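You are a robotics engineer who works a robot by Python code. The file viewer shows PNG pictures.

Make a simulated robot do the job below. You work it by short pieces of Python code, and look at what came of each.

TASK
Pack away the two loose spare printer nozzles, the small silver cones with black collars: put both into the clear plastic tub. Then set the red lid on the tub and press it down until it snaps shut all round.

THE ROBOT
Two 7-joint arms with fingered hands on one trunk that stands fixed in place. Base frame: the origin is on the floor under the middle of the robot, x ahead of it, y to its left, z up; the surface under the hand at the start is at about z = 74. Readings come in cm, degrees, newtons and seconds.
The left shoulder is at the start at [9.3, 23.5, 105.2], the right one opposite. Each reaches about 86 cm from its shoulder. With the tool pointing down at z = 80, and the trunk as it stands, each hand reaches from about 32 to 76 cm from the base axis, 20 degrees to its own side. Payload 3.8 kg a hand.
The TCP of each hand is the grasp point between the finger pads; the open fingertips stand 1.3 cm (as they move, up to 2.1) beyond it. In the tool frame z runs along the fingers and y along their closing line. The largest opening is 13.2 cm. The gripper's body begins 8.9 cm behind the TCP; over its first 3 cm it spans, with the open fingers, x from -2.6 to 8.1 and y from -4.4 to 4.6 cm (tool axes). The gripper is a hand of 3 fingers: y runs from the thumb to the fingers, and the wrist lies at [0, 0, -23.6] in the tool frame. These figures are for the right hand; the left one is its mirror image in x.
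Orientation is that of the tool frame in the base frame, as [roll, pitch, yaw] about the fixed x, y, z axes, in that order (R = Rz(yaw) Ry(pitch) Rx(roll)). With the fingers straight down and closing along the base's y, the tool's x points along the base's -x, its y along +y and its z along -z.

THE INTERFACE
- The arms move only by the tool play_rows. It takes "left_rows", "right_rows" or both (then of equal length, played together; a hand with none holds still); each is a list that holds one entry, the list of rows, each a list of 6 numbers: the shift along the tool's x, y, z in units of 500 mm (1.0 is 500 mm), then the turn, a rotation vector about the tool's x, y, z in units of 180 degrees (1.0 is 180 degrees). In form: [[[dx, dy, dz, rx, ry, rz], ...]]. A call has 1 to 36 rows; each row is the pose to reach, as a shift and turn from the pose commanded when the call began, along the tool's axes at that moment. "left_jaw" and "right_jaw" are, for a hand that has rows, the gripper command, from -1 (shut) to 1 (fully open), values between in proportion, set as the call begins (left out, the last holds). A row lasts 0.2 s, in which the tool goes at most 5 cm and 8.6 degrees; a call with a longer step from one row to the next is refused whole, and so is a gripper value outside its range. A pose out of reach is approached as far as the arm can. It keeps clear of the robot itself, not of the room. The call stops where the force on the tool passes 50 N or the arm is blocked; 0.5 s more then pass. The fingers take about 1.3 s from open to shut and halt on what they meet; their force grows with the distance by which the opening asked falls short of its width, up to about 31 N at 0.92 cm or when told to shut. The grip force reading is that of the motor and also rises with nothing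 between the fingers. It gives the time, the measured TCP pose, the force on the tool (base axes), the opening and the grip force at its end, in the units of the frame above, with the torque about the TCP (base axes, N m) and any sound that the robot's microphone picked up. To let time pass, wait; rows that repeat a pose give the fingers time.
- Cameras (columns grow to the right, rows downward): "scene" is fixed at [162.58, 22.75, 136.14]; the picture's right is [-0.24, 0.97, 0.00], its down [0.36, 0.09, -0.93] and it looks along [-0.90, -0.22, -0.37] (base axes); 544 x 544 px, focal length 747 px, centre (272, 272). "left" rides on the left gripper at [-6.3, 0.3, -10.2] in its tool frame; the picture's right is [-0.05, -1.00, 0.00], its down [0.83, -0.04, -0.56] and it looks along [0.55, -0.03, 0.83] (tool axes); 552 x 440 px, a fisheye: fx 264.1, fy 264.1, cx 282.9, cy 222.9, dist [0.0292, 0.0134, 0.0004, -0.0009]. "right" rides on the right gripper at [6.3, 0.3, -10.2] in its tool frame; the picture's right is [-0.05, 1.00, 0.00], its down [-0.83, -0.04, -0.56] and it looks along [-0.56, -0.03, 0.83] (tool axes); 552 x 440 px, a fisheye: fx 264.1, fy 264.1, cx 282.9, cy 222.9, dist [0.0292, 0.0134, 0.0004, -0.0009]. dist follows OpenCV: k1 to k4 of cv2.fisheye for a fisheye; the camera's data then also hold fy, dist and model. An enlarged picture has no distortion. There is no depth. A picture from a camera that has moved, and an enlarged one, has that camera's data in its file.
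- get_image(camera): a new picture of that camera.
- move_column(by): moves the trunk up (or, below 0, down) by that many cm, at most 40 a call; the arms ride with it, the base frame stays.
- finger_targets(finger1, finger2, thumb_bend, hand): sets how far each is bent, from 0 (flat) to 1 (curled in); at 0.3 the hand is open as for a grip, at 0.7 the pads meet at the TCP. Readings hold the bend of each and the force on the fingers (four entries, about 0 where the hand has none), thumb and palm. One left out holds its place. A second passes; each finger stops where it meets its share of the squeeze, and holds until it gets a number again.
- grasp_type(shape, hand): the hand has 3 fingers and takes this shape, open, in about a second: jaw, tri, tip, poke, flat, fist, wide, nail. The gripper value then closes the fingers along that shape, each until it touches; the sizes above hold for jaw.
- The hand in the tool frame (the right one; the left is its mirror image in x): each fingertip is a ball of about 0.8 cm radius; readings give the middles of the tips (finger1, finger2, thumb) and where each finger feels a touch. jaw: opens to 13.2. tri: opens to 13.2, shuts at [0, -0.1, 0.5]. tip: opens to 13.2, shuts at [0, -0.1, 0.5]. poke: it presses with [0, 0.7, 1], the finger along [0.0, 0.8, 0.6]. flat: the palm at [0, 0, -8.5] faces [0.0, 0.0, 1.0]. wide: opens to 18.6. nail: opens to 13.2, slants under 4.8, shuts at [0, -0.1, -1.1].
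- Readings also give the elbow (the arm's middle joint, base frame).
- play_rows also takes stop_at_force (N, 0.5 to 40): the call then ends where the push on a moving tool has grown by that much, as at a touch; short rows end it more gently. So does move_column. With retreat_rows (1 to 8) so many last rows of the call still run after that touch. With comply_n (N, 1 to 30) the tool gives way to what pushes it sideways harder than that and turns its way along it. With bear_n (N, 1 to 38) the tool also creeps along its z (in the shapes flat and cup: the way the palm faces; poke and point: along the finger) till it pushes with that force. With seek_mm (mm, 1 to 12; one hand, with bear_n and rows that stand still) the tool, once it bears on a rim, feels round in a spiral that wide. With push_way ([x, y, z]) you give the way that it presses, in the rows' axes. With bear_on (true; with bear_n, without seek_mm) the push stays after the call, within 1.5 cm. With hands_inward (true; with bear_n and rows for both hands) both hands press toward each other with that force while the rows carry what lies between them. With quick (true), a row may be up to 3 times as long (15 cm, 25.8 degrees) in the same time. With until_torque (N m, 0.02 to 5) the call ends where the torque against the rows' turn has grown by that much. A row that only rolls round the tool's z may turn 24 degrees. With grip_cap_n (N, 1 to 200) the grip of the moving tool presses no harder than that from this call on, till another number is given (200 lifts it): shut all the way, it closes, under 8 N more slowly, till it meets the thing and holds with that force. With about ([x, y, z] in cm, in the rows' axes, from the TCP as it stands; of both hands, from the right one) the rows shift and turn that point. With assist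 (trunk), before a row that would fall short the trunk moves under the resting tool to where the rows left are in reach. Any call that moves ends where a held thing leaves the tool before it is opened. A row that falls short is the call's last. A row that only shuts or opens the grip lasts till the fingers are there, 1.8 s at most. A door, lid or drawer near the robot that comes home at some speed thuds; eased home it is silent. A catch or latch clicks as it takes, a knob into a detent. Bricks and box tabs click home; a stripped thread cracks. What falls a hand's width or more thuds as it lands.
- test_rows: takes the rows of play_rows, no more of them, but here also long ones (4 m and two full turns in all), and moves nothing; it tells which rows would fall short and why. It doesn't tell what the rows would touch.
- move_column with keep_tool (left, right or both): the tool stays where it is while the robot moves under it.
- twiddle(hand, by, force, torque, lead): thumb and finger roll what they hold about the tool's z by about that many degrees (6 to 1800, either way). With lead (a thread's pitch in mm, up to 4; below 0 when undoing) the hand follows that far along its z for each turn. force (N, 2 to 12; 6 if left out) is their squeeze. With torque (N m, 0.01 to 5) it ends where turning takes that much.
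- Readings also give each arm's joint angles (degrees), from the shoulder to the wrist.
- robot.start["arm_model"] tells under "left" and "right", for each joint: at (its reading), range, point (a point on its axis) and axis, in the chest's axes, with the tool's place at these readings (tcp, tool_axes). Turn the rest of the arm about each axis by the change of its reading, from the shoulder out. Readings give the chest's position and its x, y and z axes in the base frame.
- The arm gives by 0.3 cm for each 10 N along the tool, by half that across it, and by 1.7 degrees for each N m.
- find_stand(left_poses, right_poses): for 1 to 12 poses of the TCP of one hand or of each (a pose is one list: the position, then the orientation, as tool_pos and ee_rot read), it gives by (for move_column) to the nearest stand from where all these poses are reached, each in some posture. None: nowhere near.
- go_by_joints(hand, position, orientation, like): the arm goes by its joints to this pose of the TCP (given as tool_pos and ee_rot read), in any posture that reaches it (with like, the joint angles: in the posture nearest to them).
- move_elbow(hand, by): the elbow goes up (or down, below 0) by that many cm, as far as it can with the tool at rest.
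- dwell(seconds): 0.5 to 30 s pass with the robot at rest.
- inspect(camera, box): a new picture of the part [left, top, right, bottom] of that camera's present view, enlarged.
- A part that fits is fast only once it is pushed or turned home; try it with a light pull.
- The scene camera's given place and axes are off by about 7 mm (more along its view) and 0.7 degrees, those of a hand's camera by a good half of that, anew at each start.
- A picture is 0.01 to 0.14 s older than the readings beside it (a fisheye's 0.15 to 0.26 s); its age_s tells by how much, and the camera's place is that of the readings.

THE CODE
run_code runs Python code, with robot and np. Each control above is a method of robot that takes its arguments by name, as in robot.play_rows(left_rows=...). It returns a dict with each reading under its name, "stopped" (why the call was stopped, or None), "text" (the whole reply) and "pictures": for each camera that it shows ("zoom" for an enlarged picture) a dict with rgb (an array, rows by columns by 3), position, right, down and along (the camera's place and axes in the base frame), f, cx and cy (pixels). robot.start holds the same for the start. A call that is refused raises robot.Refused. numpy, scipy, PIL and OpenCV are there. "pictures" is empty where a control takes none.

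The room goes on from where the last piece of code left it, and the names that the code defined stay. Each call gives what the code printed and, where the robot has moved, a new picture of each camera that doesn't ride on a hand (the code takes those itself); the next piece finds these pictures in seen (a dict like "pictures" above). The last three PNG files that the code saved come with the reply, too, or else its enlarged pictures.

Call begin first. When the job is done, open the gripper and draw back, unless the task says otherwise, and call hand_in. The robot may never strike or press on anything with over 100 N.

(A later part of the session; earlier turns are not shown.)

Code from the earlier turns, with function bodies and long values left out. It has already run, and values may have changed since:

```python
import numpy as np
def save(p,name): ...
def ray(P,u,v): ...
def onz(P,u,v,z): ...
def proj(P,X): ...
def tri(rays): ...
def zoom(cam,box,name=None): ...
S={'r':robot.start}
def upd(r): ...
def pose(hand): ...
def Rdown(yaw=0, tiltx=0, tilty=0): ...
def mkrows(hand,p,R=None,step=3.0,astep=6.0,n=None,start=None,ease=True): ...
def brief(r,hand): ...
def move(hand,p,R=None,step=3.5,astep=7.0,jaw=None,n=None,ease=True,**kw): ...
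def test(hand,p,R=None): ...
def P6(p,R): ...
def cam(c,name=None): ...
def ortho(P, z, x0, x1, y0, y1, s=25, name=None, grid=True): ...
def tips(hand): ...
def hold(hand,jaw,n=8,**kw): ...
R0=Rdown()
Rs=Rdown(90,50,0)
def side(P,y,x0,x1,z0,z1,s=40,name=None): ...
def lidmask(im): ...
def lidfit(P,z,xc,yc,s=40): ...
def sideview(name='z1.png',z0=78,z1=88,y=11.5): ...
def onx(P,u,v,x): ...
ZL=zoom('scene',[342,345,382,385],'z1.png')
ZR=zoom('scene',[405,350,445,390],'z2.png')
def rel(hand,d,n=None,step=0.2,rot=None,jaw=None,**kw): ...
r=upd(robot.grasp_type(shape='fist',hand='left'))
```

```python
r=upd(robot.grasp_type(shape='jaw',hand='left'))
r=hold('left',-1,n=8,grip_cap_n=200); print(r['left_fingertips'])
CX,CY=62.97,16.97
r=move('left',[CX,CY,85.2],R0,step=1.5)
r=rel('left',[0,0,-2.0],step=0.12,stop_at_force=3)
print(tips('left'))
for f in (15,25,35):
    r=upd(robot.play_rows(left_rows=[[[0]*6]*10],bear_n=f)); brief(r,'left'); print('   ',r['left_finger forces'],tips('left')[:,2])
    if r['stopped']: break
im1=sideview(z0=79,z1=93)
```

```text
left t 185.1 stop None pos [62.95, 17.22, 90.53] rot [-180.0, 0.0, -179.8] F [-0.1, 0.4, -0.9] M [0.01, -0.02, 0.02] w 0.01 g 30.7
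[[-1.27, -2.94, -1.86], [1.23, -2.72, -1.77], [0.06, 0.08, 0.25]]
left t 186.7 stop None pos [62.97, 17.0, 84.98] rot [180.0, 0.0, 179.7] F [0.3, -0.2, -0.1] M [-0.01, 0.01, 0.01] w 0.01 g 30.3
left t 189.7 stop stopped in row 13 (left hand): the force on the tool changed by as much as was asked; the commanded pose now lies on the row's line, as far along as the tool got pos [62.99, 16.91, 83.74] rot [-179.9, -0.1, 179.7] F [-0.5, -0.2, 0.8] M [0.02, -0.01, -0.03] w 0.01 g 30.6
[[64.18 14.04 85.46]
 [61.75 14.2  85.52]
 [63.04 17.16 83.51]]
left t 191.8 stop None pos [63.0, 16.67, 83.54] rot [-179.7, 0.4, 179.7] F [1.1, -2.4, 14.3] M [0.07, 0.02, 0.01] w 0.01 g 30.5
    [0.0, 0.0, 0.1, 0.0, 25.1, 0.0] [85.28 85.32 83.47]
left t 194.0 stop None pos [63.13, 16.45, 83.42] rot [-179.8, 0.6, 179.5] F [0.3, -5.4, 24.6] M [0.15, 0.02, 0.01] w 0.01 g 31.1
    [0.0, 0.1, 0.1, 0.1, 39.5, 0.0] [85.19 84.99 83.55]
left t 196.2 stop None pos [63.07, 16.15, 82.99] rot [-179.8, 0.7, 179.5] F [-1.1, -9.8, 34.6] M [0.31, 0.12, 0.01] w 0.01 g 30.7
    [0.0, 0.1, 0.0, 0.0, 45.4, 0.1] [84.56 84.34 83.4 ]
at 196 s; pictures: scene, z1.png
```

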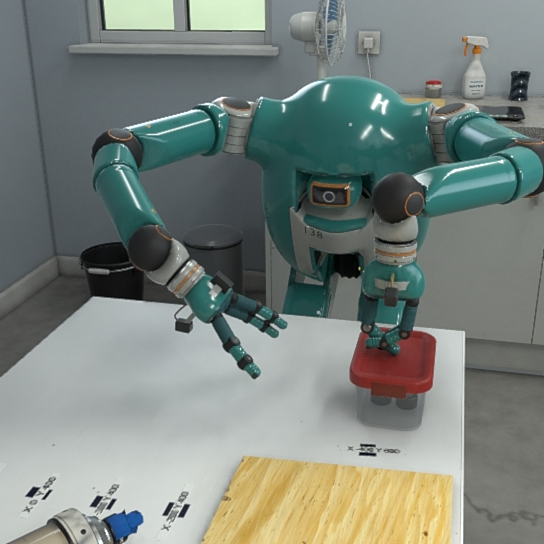

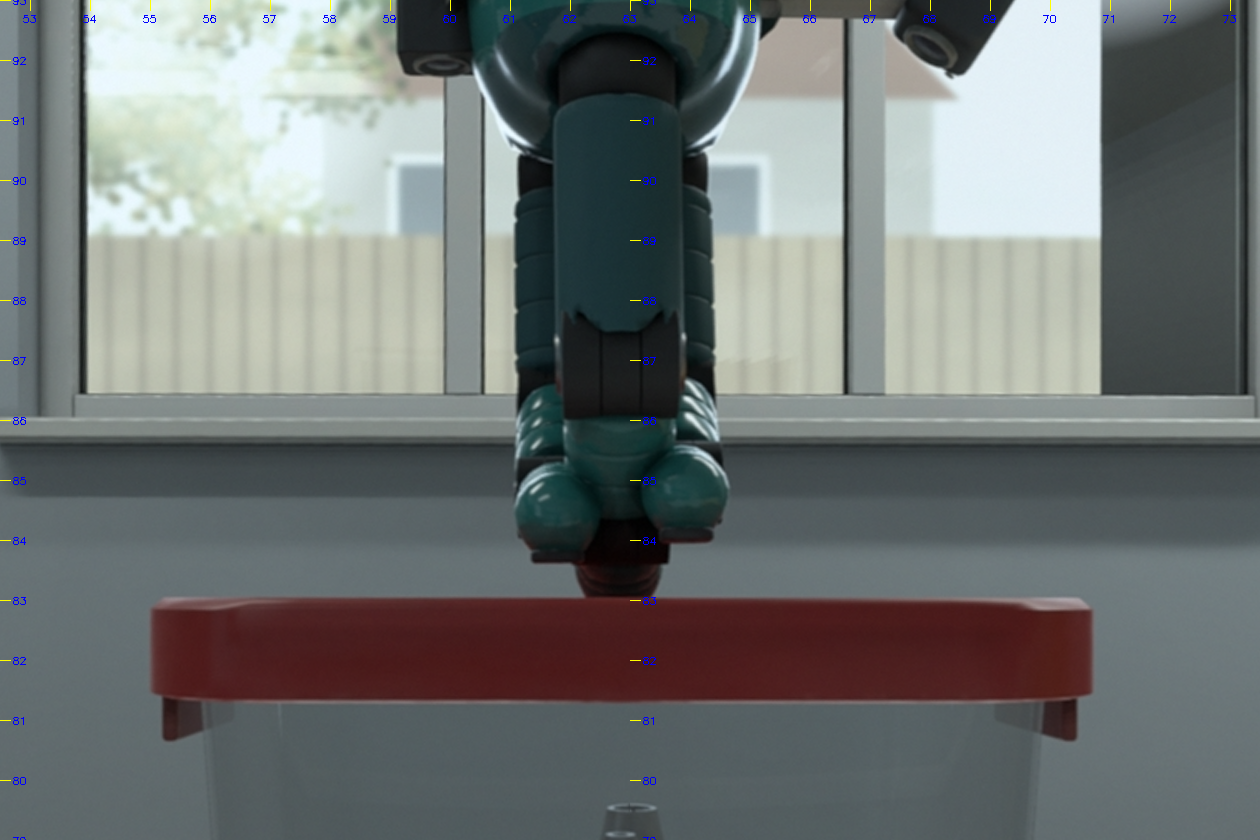

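```python
r=rel('left',[0,0.3,1.6],step=0.25)
r=rel('left',[0,0,5],step=1.0)
r=hold('left',0.2,n=8); print(r['left_fingertips'])
r=hold('left',-0.97,n=8); print(r['left_fingertips'])
im2=sideview(z0=79,z1=93)
ZH=zoom('scene',[330,280,460,410],'z3.png')
print(S['r']['text'])
```

```text
left t 200.0 stop None pos [63.02, 16.7, 83.53] rot [-179.8, 0.3, 179.4] F [0.0, -4.9, 14.5] M [0.06, 0.03, -0.01] w 0.01 g 31.0
left t 201.4 stop None pos [63.03, 17.33, 87.53] rot [179.9, -0.1, 179.7] F [0.6, 0.4, -0.2] M [-0.03, -0.02, 0.01] w 0.01 g 31.2
left t 203.7 stop None pos [63.15, 17.39, 87.44] rot [179.9, -0.2, 179.7] F [0.5, -0.1, 0.4] M [0.0, 0.01, -0.03] w 7.77 g 0.1
[[-1.25, 4.71, 0.5], [1.18, 4.65, 0.55], [-0.05, -4.79, 0.37]]
left t 208.1 stop None pos [63.15, 17.39, 87.43] rot [179.9, -0.2, 179.7] F [-0.3, -0.2, 0.1] M [0.03, -0.02, 0.02] w 0.0 g 30.7
[[-1.19, 0.13, 0.28], [1.23, 0.11, 0.37], [0.0, 0.21, -0.05]]
t: 208.1
left_tool_pos: [63.15, 17.39, 87.43]
left_ee_rot: [179.9, -0.2, 179.7]
left_wrist_force: [-0.3, -0.2, 0.1]
left_mean force: [0.13, 0.0, -0.09]
left_moment: [0.03, -0.02, 0.02]
left_width: 0.0
left_grip_force: 30.7
left_shape: jaw
left_bend: [0.73, 0.73, 0.73]
left_finger forces: [0.0, 0.0, 0.1, 0.0, 0.1, 0.0]
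left_fingertips: [[-1.19, 0.13, 0.28], [1.23, 0.11, 0.37], [0.0, 0.21, -0.05]]
left_joint angles: [115.2, 52.5, -71.2, 69.3, -87.0, 95.2, -47.6]
left_elbow: [39.7, 35.3, 108.46]
right_tool_pos: [62.8, -2.98, 81.12]
right_ee_rot: [179.9, 49.8, -90.3]
right_wrist_force: [0.3, -0.8, -1.0]
right_mean force: [-0.1, -0.01, 0.02]
right_moment: [-0.03, 0.02, -0.02]
right_width: 13.02
right_grip_force: 0.1
right_shape: tri
right_bend: [0.3, 0.3, 0.31]
right_finger forces: [0.0, 0.0, 0.0, 0.0, 0.0, 0.1]
right_fingertips: [[1.24, 7.41, 0.42], [-1.2, 7.37, 0.44], [-0.01, -7.51, 0.46]]
right_joint angles: [110.1, 53.8, -91.2, 69.8, -30.6, 49.1, 12.3]
right_elbow: [38.74, -36.68, 104.95]
left joints allow a turn about the tool's z of: [120.0, -220.0]
trunk travel left (down, up): [-35.0, 13.1]
chest position: [4.61, -0.01, 104.82]
chest axes: [[0.8743, 0.0, -0.4853], [0.0, 1.0, 0.0], [0.4853, 0.0, 0.8743]]
at 208 s; pictures: scene, z1.png, z3.png
```

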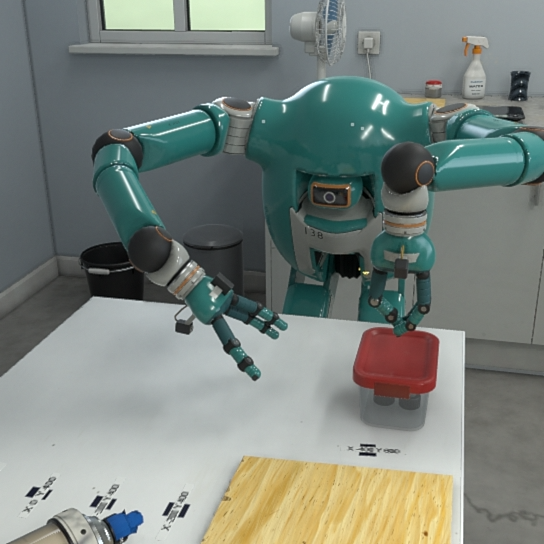

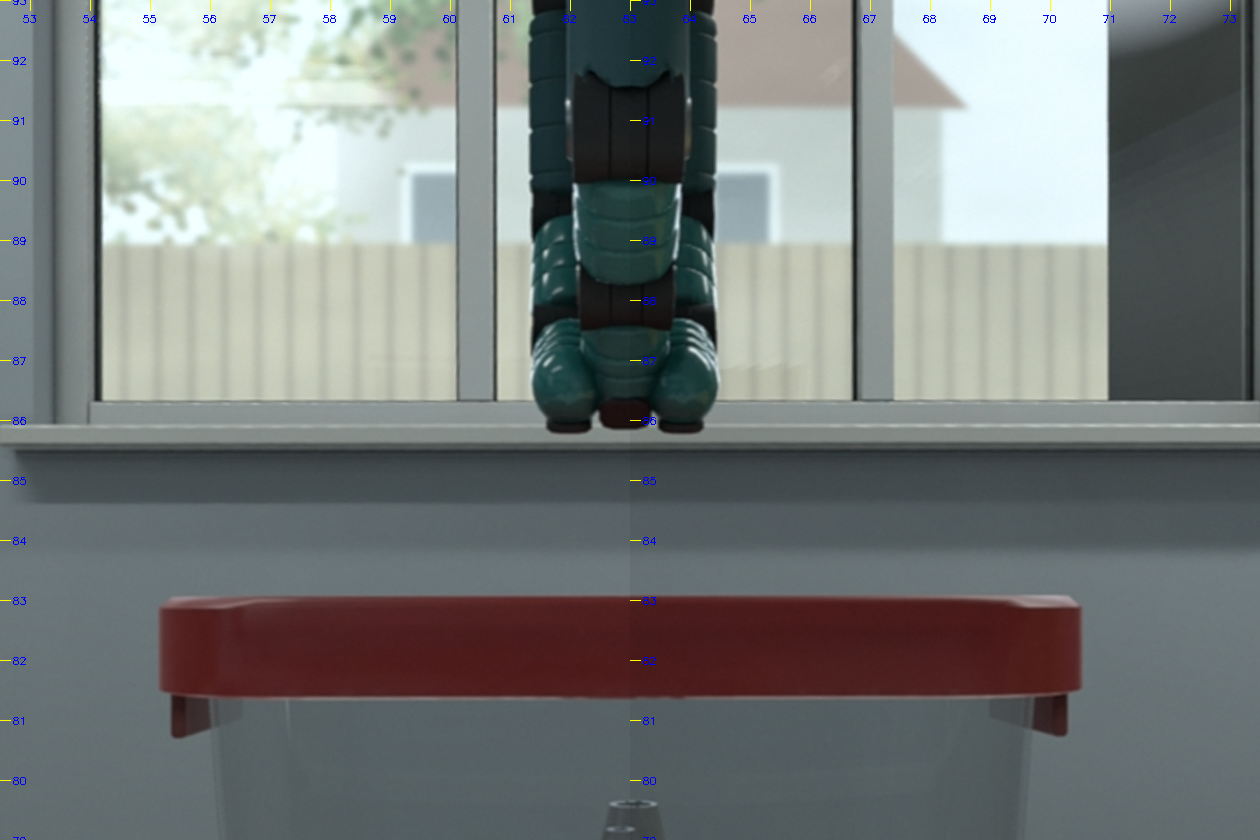

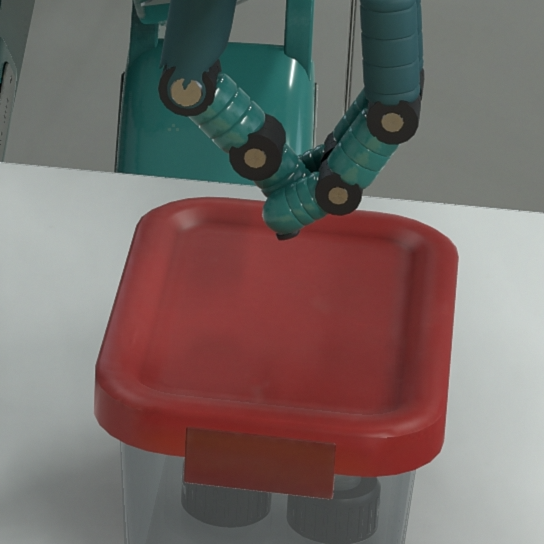

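```python
r=move('left',[63,17.4,93],R0,step=2)
r=upd(robot.dwell(seconds=0.5))
PL7=cam('left','l.png')
print(lidfit(PL7,83.0,63,17.5))
ortho(PL7,83,52,74,8,26,s=30,name='o.png');
```

```text
left t 209.5 stop None pos [63.06, 17.24, 93.15] rot [-179.9, 0.0, -179.8] F [0.2, 1.2, 0.3] M [-0.02, -0.01, 0.01] w 0.0 g 31.2
{'L': (np.float64(22.99), np.float64(16.81)), 'R': (np.float64(12.39), np.float64(-19.35)), 'far': (np.float64(71.52), np.float64(-0.16)), 'near': (np.float64(59.39), np.float64(-31.72))}
at 210 s; pictures: scene, l.png, o.png
```

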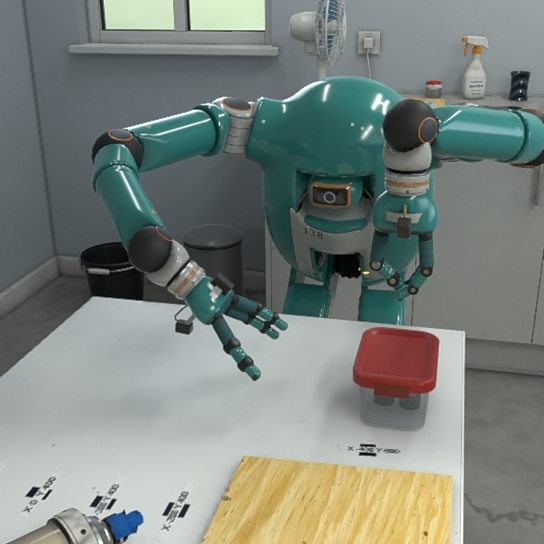

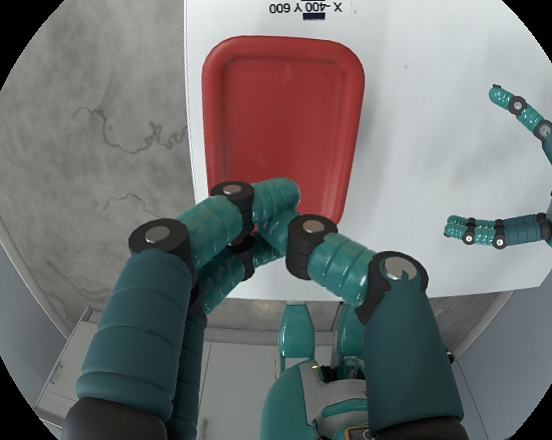

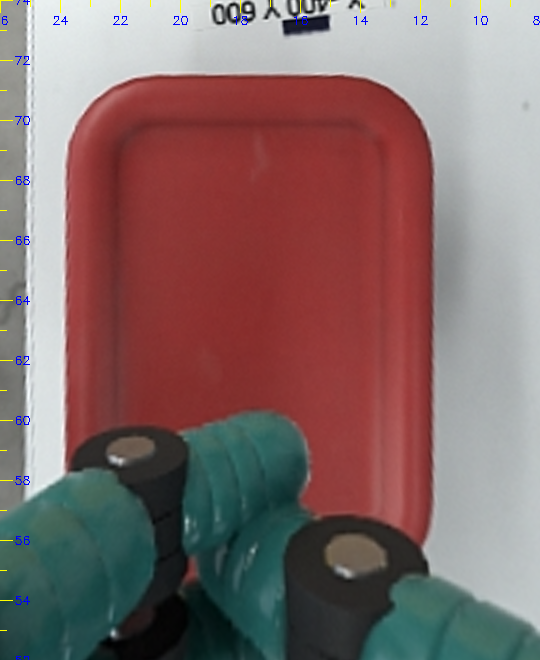

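```python
CX,CY=62.95,17.5
def press(x,y,f=28):
    r=move('left',[x,y,87],R0,step=2)
    r=move('left',[x,y,84.8],R0,step=1)
    r=rel('left',[0,0,-2.0],step=0.15,stop_at_force=3)
    print('   touch',tips('left')[:,2])
    r=upd(robot.play_rows(left_rows=[[[0]*6]*12],bear_n=f)); brief(r,'left'); print('   ',r['left_finger forces'],tips('left').round(2).tolist())
    ok=not r['stopped']
    r=rel('left',[0,0,3.5],step=0.35)
    p,_=pose('left')
    r=rel('left',[0,0,87-p[2]],step=1)
    return ok
press(CX+4.8,CY-2.7)
im2=sideview(z0=79,z1=89)
```

```text
left t 211.8 stop None pos [67.52, 14.74, 86.91] rot [-179.9, -0.1, -179.9] F [-0.2, -0.8, -0.6] M [0.0, -0.03, 0.02] w 0.0 g 30.6
left t 212.9 stop None pos [67.75, 14.81, 84.79] rot [180.0, -0.1, 179.6] F [-0.2, -0.2, -0.7] M [0.0, -0.01, -0.01] w 0.0 g 31.1
left t 215.5 stop stopped in row 10 (left hand): the force on the tool changed by as much as was asked; the commanded pose now lies on the row's line, as far along as the tool got pos [67.87, 14.79, 83.64] rot [180.0, 0.0, 179.6] F [0.4, 0.3, 0.9] M [-0.02, -0.02, -0.02] w 0.0 g 30.8
   touch [83.36 83.29 83.69]
left t 218.0 stop None pos [67.81, 14.97, 83.48] rot [-179.7, 0.4, 179.6] F [-2.2, 4.6, 29.2] M [0.05, 0.1, -0.04] w 0.0 g 31.2
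    [0.0, 0.0, 0.1, 0.0, 0.1, 0.0] [[68.99, 14.83, 83.25], [66.61, 15.0, 83.28], [67.81, 15.18, 83.53]]
left t 220.5 stop None pos [67.71, 14.79, 85.39] rot [-179.9, 0.0, 179.6] F [0.1, 0.9, 1.0] M [-0.02, -0.03, -0.01] w 0.0 g 31.7
left t 221.3 stop None pos [67.73, 14.87, 86.89] rot [-179.9, 0.0, 179.7] F [0.5, -0.7, -0.1] M [0.02, 0.0, -0.01] w 0.0 g 30.9
at 221 s; pictures: scene, z1.png
```

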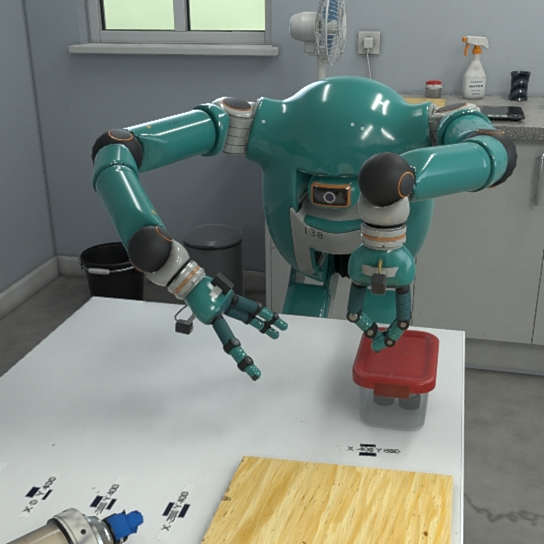

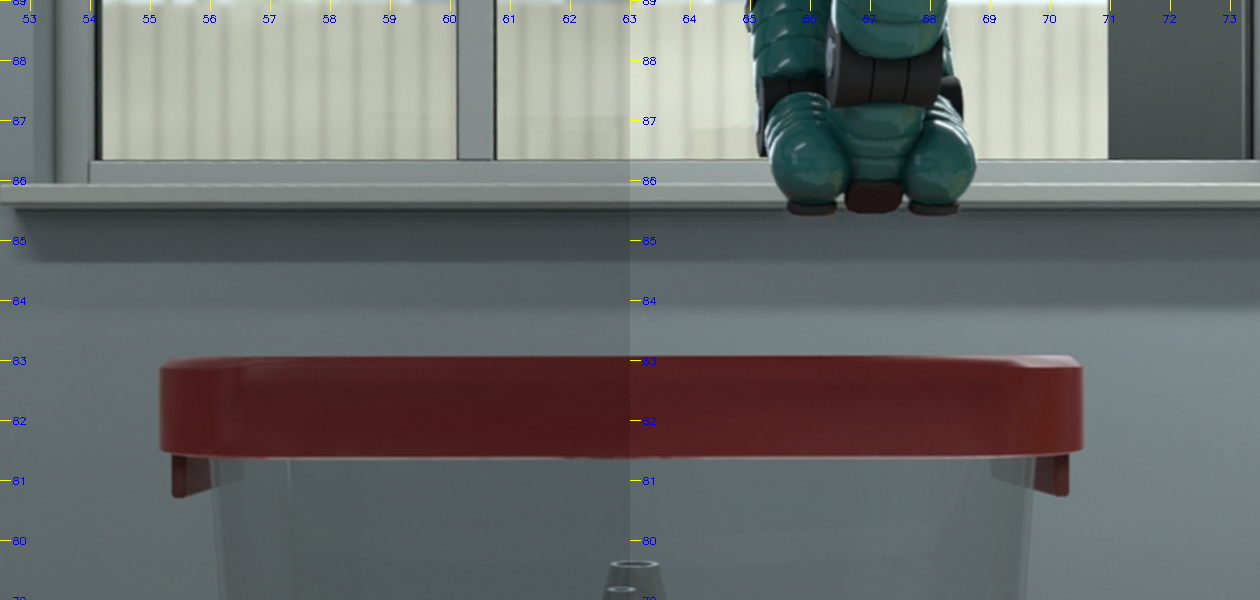

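```python
for dx,dy in [(4.8,2.5),(-4.8,2.5),(-4.8,-2.7)]:
    print('corner',dx,dy)
    if not press(CX+dx,CY+dy): break
im2=sideview(z0=79,z1=89)
ZH=zoom('scene',[330,300,460,430],'z3.png')
```

```text
corner 4.8 2.5
left t 222.5 stop None pos [67.86, 19.75, 86.98] rot [-180.0, 0.0, -179.9] F [-1.0, -1.1, -0.3] M [0.02, -0.01, 0.0] w 0.0 g 31.4
left t 223.6 stop None pos [67.77, 20.23, 84.92] rot [179.9, 0.0, -179.8] F [0.1, 0.7, 0.3] M [0.01, -0.02, 0.03] w 0.0 g 30.9
left t 226.7 stop stopped in row 13 (left hand): the force on the tool changed by as much as was asked; the commanded pose now lies on the row's line, as far along as the tool got pos [67.68, 20.13, 83.57] rot [179.9, 0.0, -179.9] F [-0.7, -1.0, 0.3] M [-0.01, 0.01, -0.02] w 0.0 g 31.1
   touch [83.33 83.38 83.62]
left t 229.4 stop None pos [67.73, 20.3, 83.59] rot [-179.7, 0.5, -179.8] F [-2.1, 3.6, 27.0] M [-0.01, 0.08, -0.02] w 0.0 g 30.8
    [0.1, 0.0, 0.0, 0.0, 0.1, 0.0] [[68.9, 20.2, 83.52], [66.5, 20.24, 83.47], [67.73, 20.51, 83.64]]
left t 231.9 stop None pos [67.66, 20.14, 85.42] rot [179.5, 0.1, -179.8] F [-0.5, 0.0, 0.3] M [-0.01, -0.02, 0.02] w 0.0 g 30.9
left t 232.7 stop None pos [67.58, 20.08, 86.97] rot [179.5, 0.1, -179.8] F [-0.5, -0.2, -0.8] M [-0.03, 0.04, -0.01] w 0.0 g 30.7
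corner -4.8 2.5
left t 234.7 stop None pos [58.16, 20.17, 87.16] rot [-179.9, 0.1, 179.8] F [0.5, 0.3, 0.8] M [0.02, 0.02, 0.01] w 0.0 g 31.4
left t 235.8 stop None pos [58.37, 20.02, 84.7] rot [-179.9, 0.0, -179.8] F [0.0, -0.5, 0.1] M [0.01, 0.01, -0.01] w 0.0 g 31.3
left t 238.2 stop stopped in row 10 (left hand): the force on the tool changed by as much as was asked; the commanded pose now lies on the row's line, as far along as the tool got pos [58.29, 20.0, 83.63] rot [-179.9, 0.0, -179.7] F [0.4, -0.5, 0.4] M [-0.02, -0.02, 0.0] w 0.0 g 31.1
   touch [83.44 83.4  83.68]
left t 240.8 stop None pos [58.2, 20.12, 83.5] rot [-179.6, 0.5, -179.9] F [-3.2, 3.4, 28.2] M [-0.03, 0.12, -0.02] w 0.0 g 30.7
    [0.0, 0.1, 0.0, 0.1, 0.1, 0.1] [[59.41, 19.98, 83.36], [56.98, 20.07, 83.35], [58.19, 20.4, 83.68]]
left t 243.3 stop None pos [58.38, 19.94, 85.41] rot [-179.8, 0.0, -179.8] F [0.0, -0.8, -0.1] M [-0.01, 0.01, 0.02] w 0.0 g 31.2
left t 244.2 stop None pos [58.34, 19.97, 86.99] rot [-179.8, 0.0, -179.8] F [-0.1, -0.8, 0.5] M [-0.01, -0.01, -0.02] w 0.0 g 31.5
corner -4.8 -2.7
left t 245.3 stop None pos [58.21, 14.76, 87.13] rot [-179.9, 0.0, 179.8] F [0.1, -0.7, 0.3] M [-0.01, 0.02, 0.0] w 0.0 g 31.3
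left t 246.4 stop None pos [57.96, 14.9, 84.69] rot [179.7, 0.0, 180.0] F [0.0, 0.1, -0.1] M [-0.02, -0.03, -0.01] w 0.0 g 30.8
left t 249.0 stop stopped in row 11 (left hand): the force on the tool changed by as much as was asked; the commanded pose now lies on the row's line, as far along as the tool got pos [57.93, 14.91, 83.64] rot [179.8, 0.0, 180.0] F [0.5, 0.0, 0.7] M [0.02, -0.02, -0.02] w 0.0 g 30.8
   touch [83.5  83.46 83.61]
left t 251.7 stop None pos [57.89, 14.93, 83.5] rot [-179.9, 0.4, 180.0] F [-4.4, 4.0, 29.0] M [-0.03, 0.12, -0.03] w 0.0 g 30.7
    [0.0, 0.1, 0.1, 0.1, 0.1, 0.0] [[59.1, 14.8, 83.44], [56.74, 14.89, 83.39], [57.88, 15.23, 83.57]]
left t 254.0 stop None pos [57.92, 15.03, 85.46] rot [179.8, 0.0, -180.0] F [0.0, -0.2, -0.5] M [-0.03, 0.01, -0.02] w 0.0 g 30.5
left t 254.9 stop None pos [58.07, 15.1, 86.96] rot [179.8, 0.0, -180.0] F [0.9, 0.0, 0.2] M [-0.02, 0.01, -0.02] w 0.0 g 30.9
at 255 s; pictures: scene, z1.png, z3.png
```

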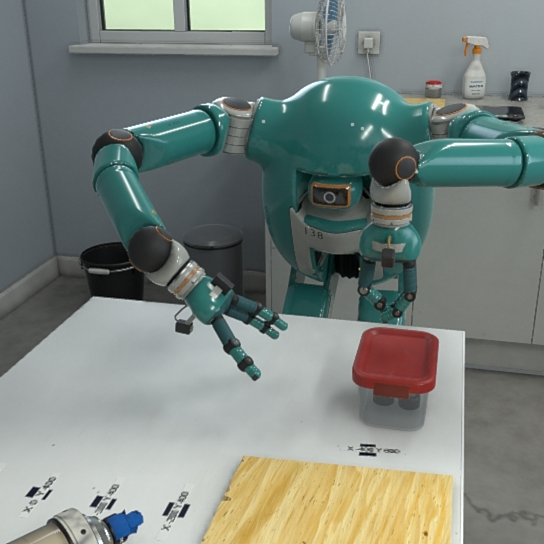

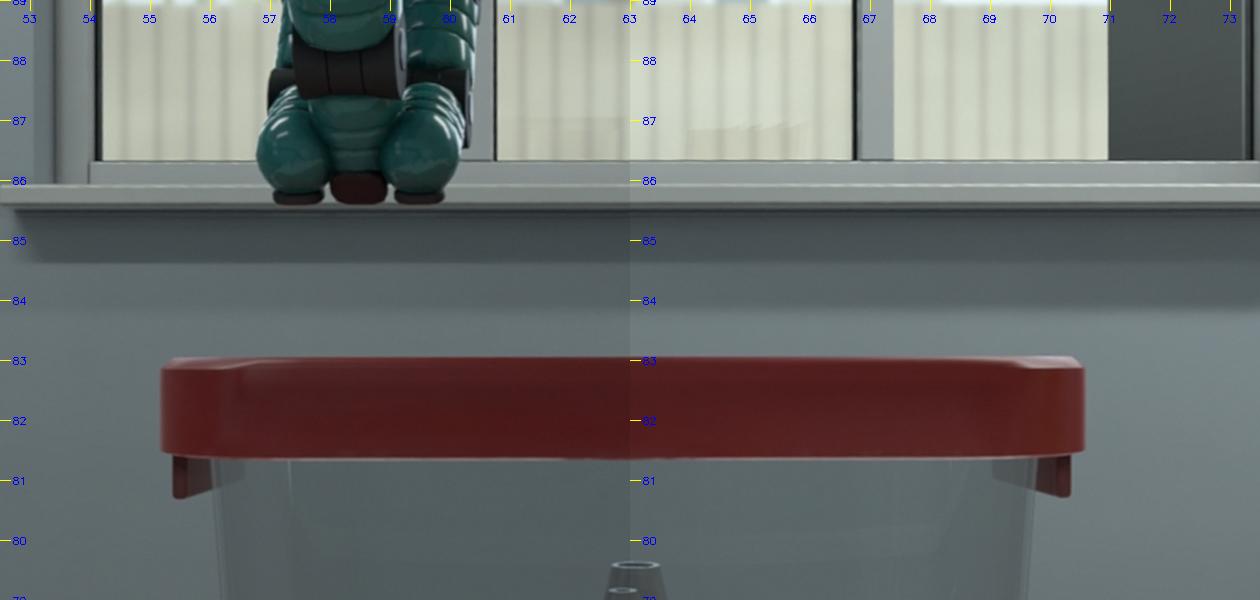

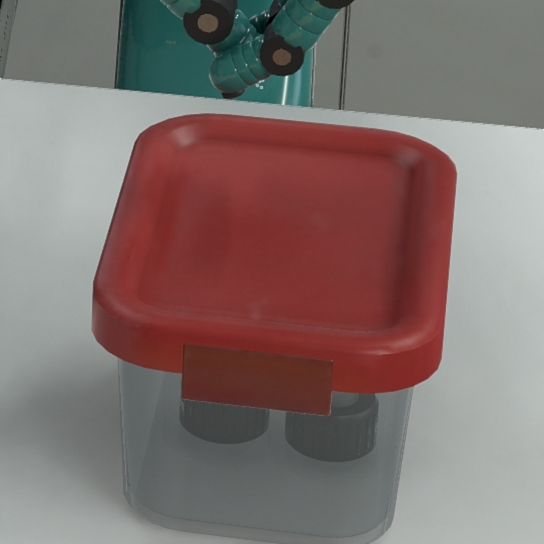

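```python
r=move('left',[63,17.4,91],R0,step=2)
r=hold('left',0.6,n=8)
r=upd(robot.grasp_type(shape='wide',hand='left'))
r=hold('left',0.55,n=5); print(r['left_fingertips'])
r=move('left',[63.0,17.5,86],R0,step=1.5)
r=move('left',[63.0,17.55,82.45],R0,step=0.4,stop_at_force=3)
print(tips('left'))
r=hold('left',-1,n=8,grip_cap_n=10)
print(r['left_finger forces'],tips('left'))
imA=sideview('z1.png',z0=73,z1=85)
zA=r['left_tool_pos'][2]
r=rel('left',[0,0,0.9],step=0.12)
r=upd(robot.dwell(seconds=1)); brief(r,'left')
imB=sideview('z2.png',z0=73,z1=85)
```

```text
left t 256.6 stop None pos [62.78, 17.43, 91.05] rot [179.8, 0.0, -180.0] F [0.0, -0.1, -0.3] M [-0.03, -0.01, -0.02] w 0.0 g 30.7
left t 259.3 stop None pos [62.79, 17.41, 91.02] rot [179.8, 0.0, -180.0] F [0.3, 0.1, 0.3] M [-0.02, -0.01, -0.02] w 10.39 g 0.1
left t 262.2 stop None pos [62.79, 17.41, 91.02] rot [179.8, 0.0, -180.0] F [0.3, 0.3, -0.4] M [0.03, 0.02, -0.03] w 14.23 g 0.1
[[-1.16, 7.97, 0.24], [1.28, 7.95, 0.16], [0.07, -8.19, 0.0]]
left t 263.7 stop None pos [63.13, 17.25, 86.04] rot [-179.8, 0.0, 179.9] F [0.4, -1.1, -0.8] M [-0.01, 0.0, -0.03] w 14.23 g 0.1
left t 266.8 stop None pos [62.81, 17.67, 82.52] rot [-179.8, 0.1, 179.9] F [-0.3, -0.8, 0.1] M [0.01, 0.0, 0.05] w 14.23 g 0.0
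[[63.98 25.64 82.25]
 [61.54 25.62 82.33]
 [62.8   9.61 82.37]]
left t 269.8 stop None pos [62.82, 17.68, 82.5] rot [-179.9, 0.0, 179.9] F [-0.7, -0.6, 0.5] M [0.09, 0.01, 0.01] w 11.55 g 9.9
[4.9, 4.8, 0.1, 0.0, 9.6, 0.1] [[63.97 24.08 81.92]
 [61.57 24.13 81.93]
 [62.8  10.84 82.08]]
left t 271.7 stop None pos [62.99, 17.71, 83.23] rot [-179.8, 0.0, 179.9] F [-0.3, -0.5, -2.7] M [0.0, 0.0, 0.0] w 11.55 g 10.2
left t 272.7 stop None pos [63.0, 17.7, 83.26] rot [-179.8, 0.0, 179.9] F [0.0, -0.6, -1.6] M [-0.02, 0.01, -0.02] w 11.55 g 10.1
at 273 s; pictures: scene, z1.png, z2.png
```

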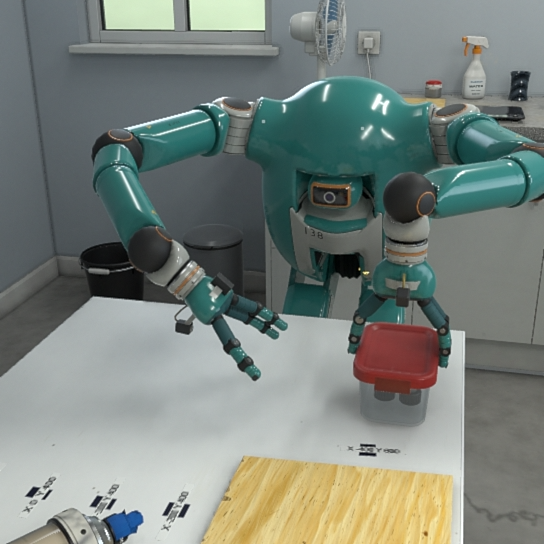

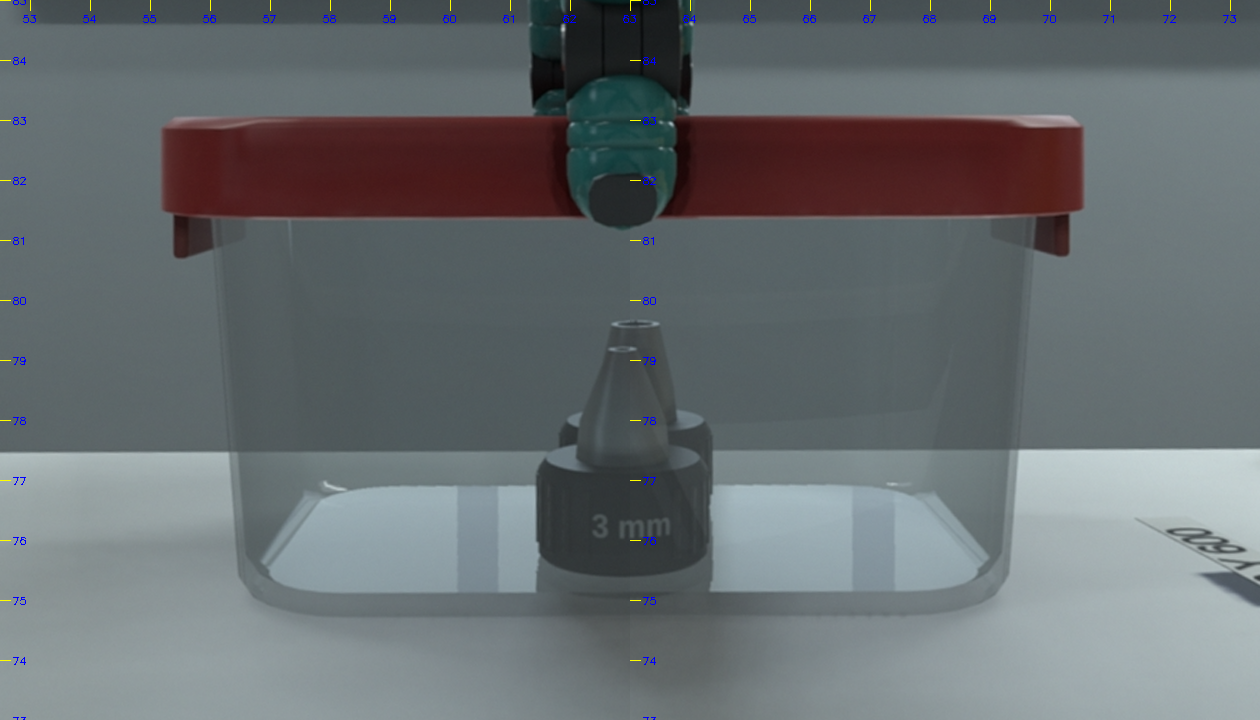

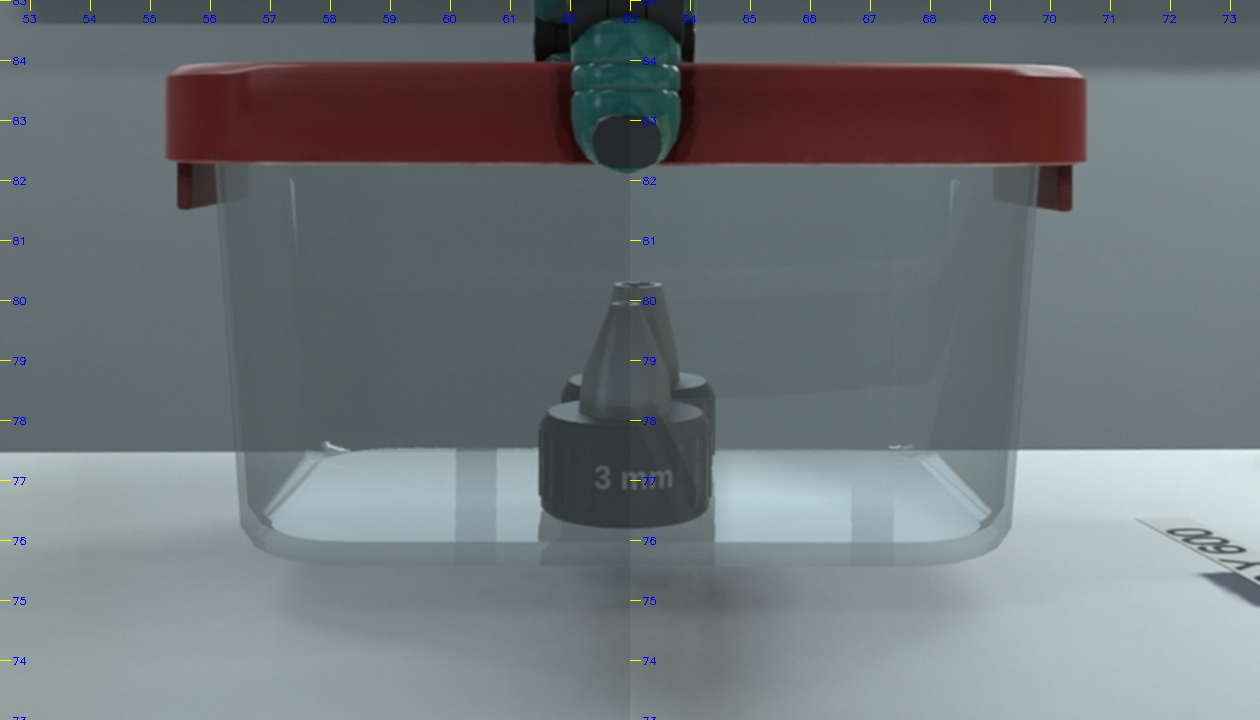

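```python
r=rel('left',[0,-0.5,0],step=0.15)
r=rel('left',[0,0,-1.5],step=0.1,stop_at_force=4)
r=hold('left',0.6,n=6)
r=rel('left',[0,0,9],step=1.0)
r=move('left',[55,27,99],R0,step=2.5)
r=upd(robot.dwell(seconds=1)); brief(r,'left')
imB=sideview('z2.png',z0=73,z1=85)
r=move('right',[58,-14,92],Rs,step=2.5)
r=move('right',[52,-24,98],Rdown(),step=3)
r=upd(robot.dwell(seconds=1)); brief(r,'right')
ZH=zoom('scene',[330,310,460,440],'z3.png')
PLf=cam('left','l.png')
```

```text
left t 273.9 stop None pos [62.89, 17.05, 83.27] rot [-179.8, 0.0, 179.9] F [0.0, -0.4, -1.9] M [0.01, 0.0, -0.01] w 11.55 g 9.6
left t 277.2 stop stopped in row 14 (left hand): the force on the tool changed by as much as was asked; the commanded pose now lies on the row's line, as far along as the tool got pos [62.93, 17.19, 82.42] rot [-179.9, 0.0, 179.9] F [-0.5, -0.2, -1.0] M [0.08, 0.0, 0.02] w 11.54 g 9.5
left t 279.7 stop None pos [62.98, 17.22, 82.41] rot [-179.8, 0.0, 179.9] F [0.3, 0.3, -0.7] M [0.03, -0.01, -0.01] w 14.83 g 0.1
left t 281.9 stop None pos [62.92, 17.09, 91.29] rot [-179.7, 0.1, 179.9] F [0.3, -0.2, -0.5] M [0.02, 0.01, 0.01] w 14.83 g 0.1
left t 284.1 stop None pos [55.21, 27.17, 99.03] rot [179.8, 0.0, -179.9] F [-0.3, -0.4, 0.5] M [0.0, 0.0, 0.0] w 14.82 g 0.1
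left t 285.1 stop None pos [55.24, 27.16, 98.99] rot [179.8, 0.0, -179.9] F [-0.1, -0.4, 0.0] M [-0.03, 0.0, 0.0] w 14.82 g 0.1
right t 287.6 stop None pos [57.96, -14.13, 92.1] rot [179.8, 49.8, -90.1] F [0.1, -0.1, -0.2] M [-0.01, -0.02, 0.0] w 13.02 g 0.1
right t 292.4 stop None pos [52.04, -23.89, 97.95] rot [-180.0, 0.2, 179.8] F [-0.8, 0.1, 0.1] M [-0.05, 0.01, 0.01] w 13.02 g 0.1
right t 293.4 stop None pos [52.05, -23.9, 97.95] rot [-180.0, 0.2, 179.9] F [0.4, 0.1, 0.2] M [-0.03, 0.0, 0.03] w 13.02 g 0.0
at 293 s; pictures: scene, z2.png, z3.png, l.png
```

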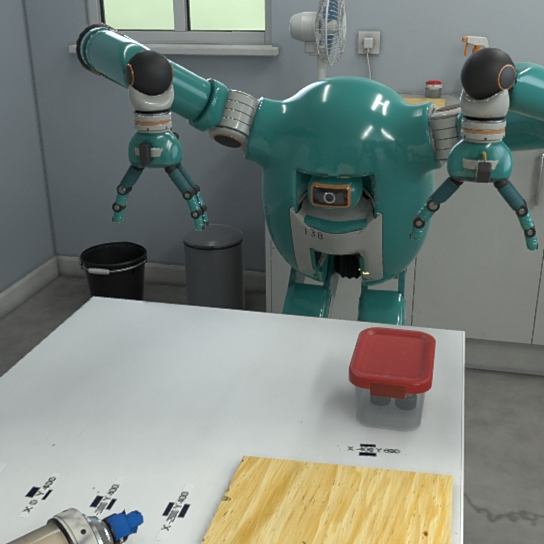

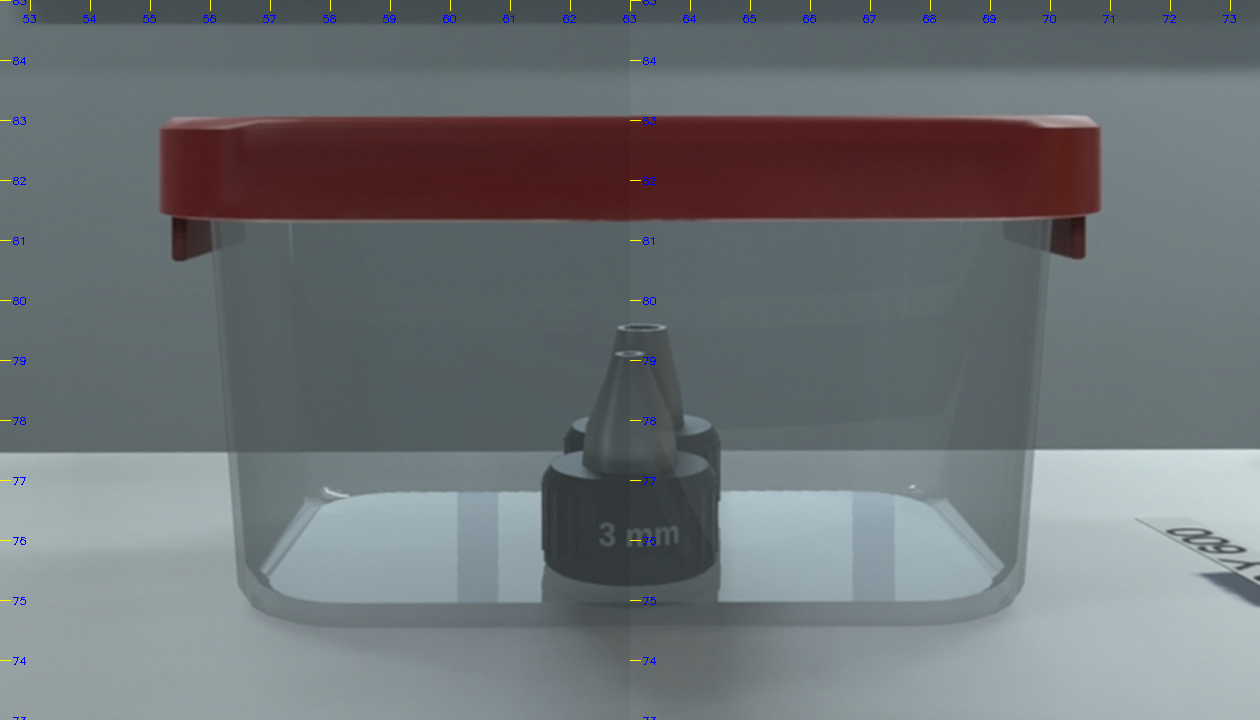

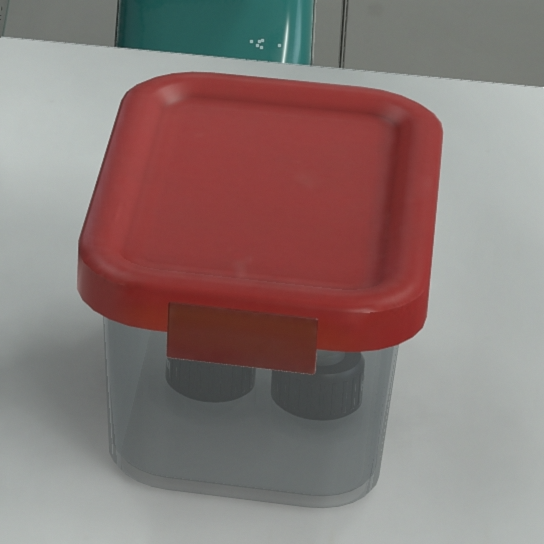

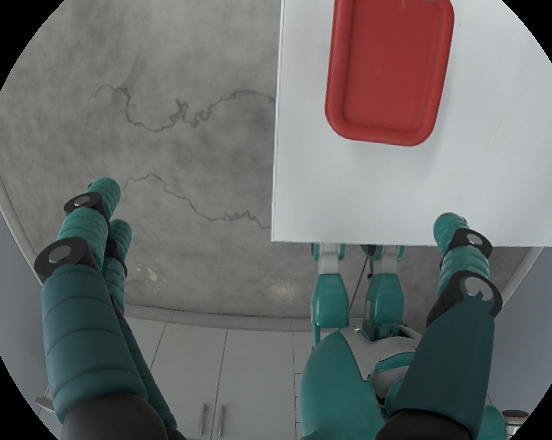

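Request:
hand_in()

```text
Handed in.
```

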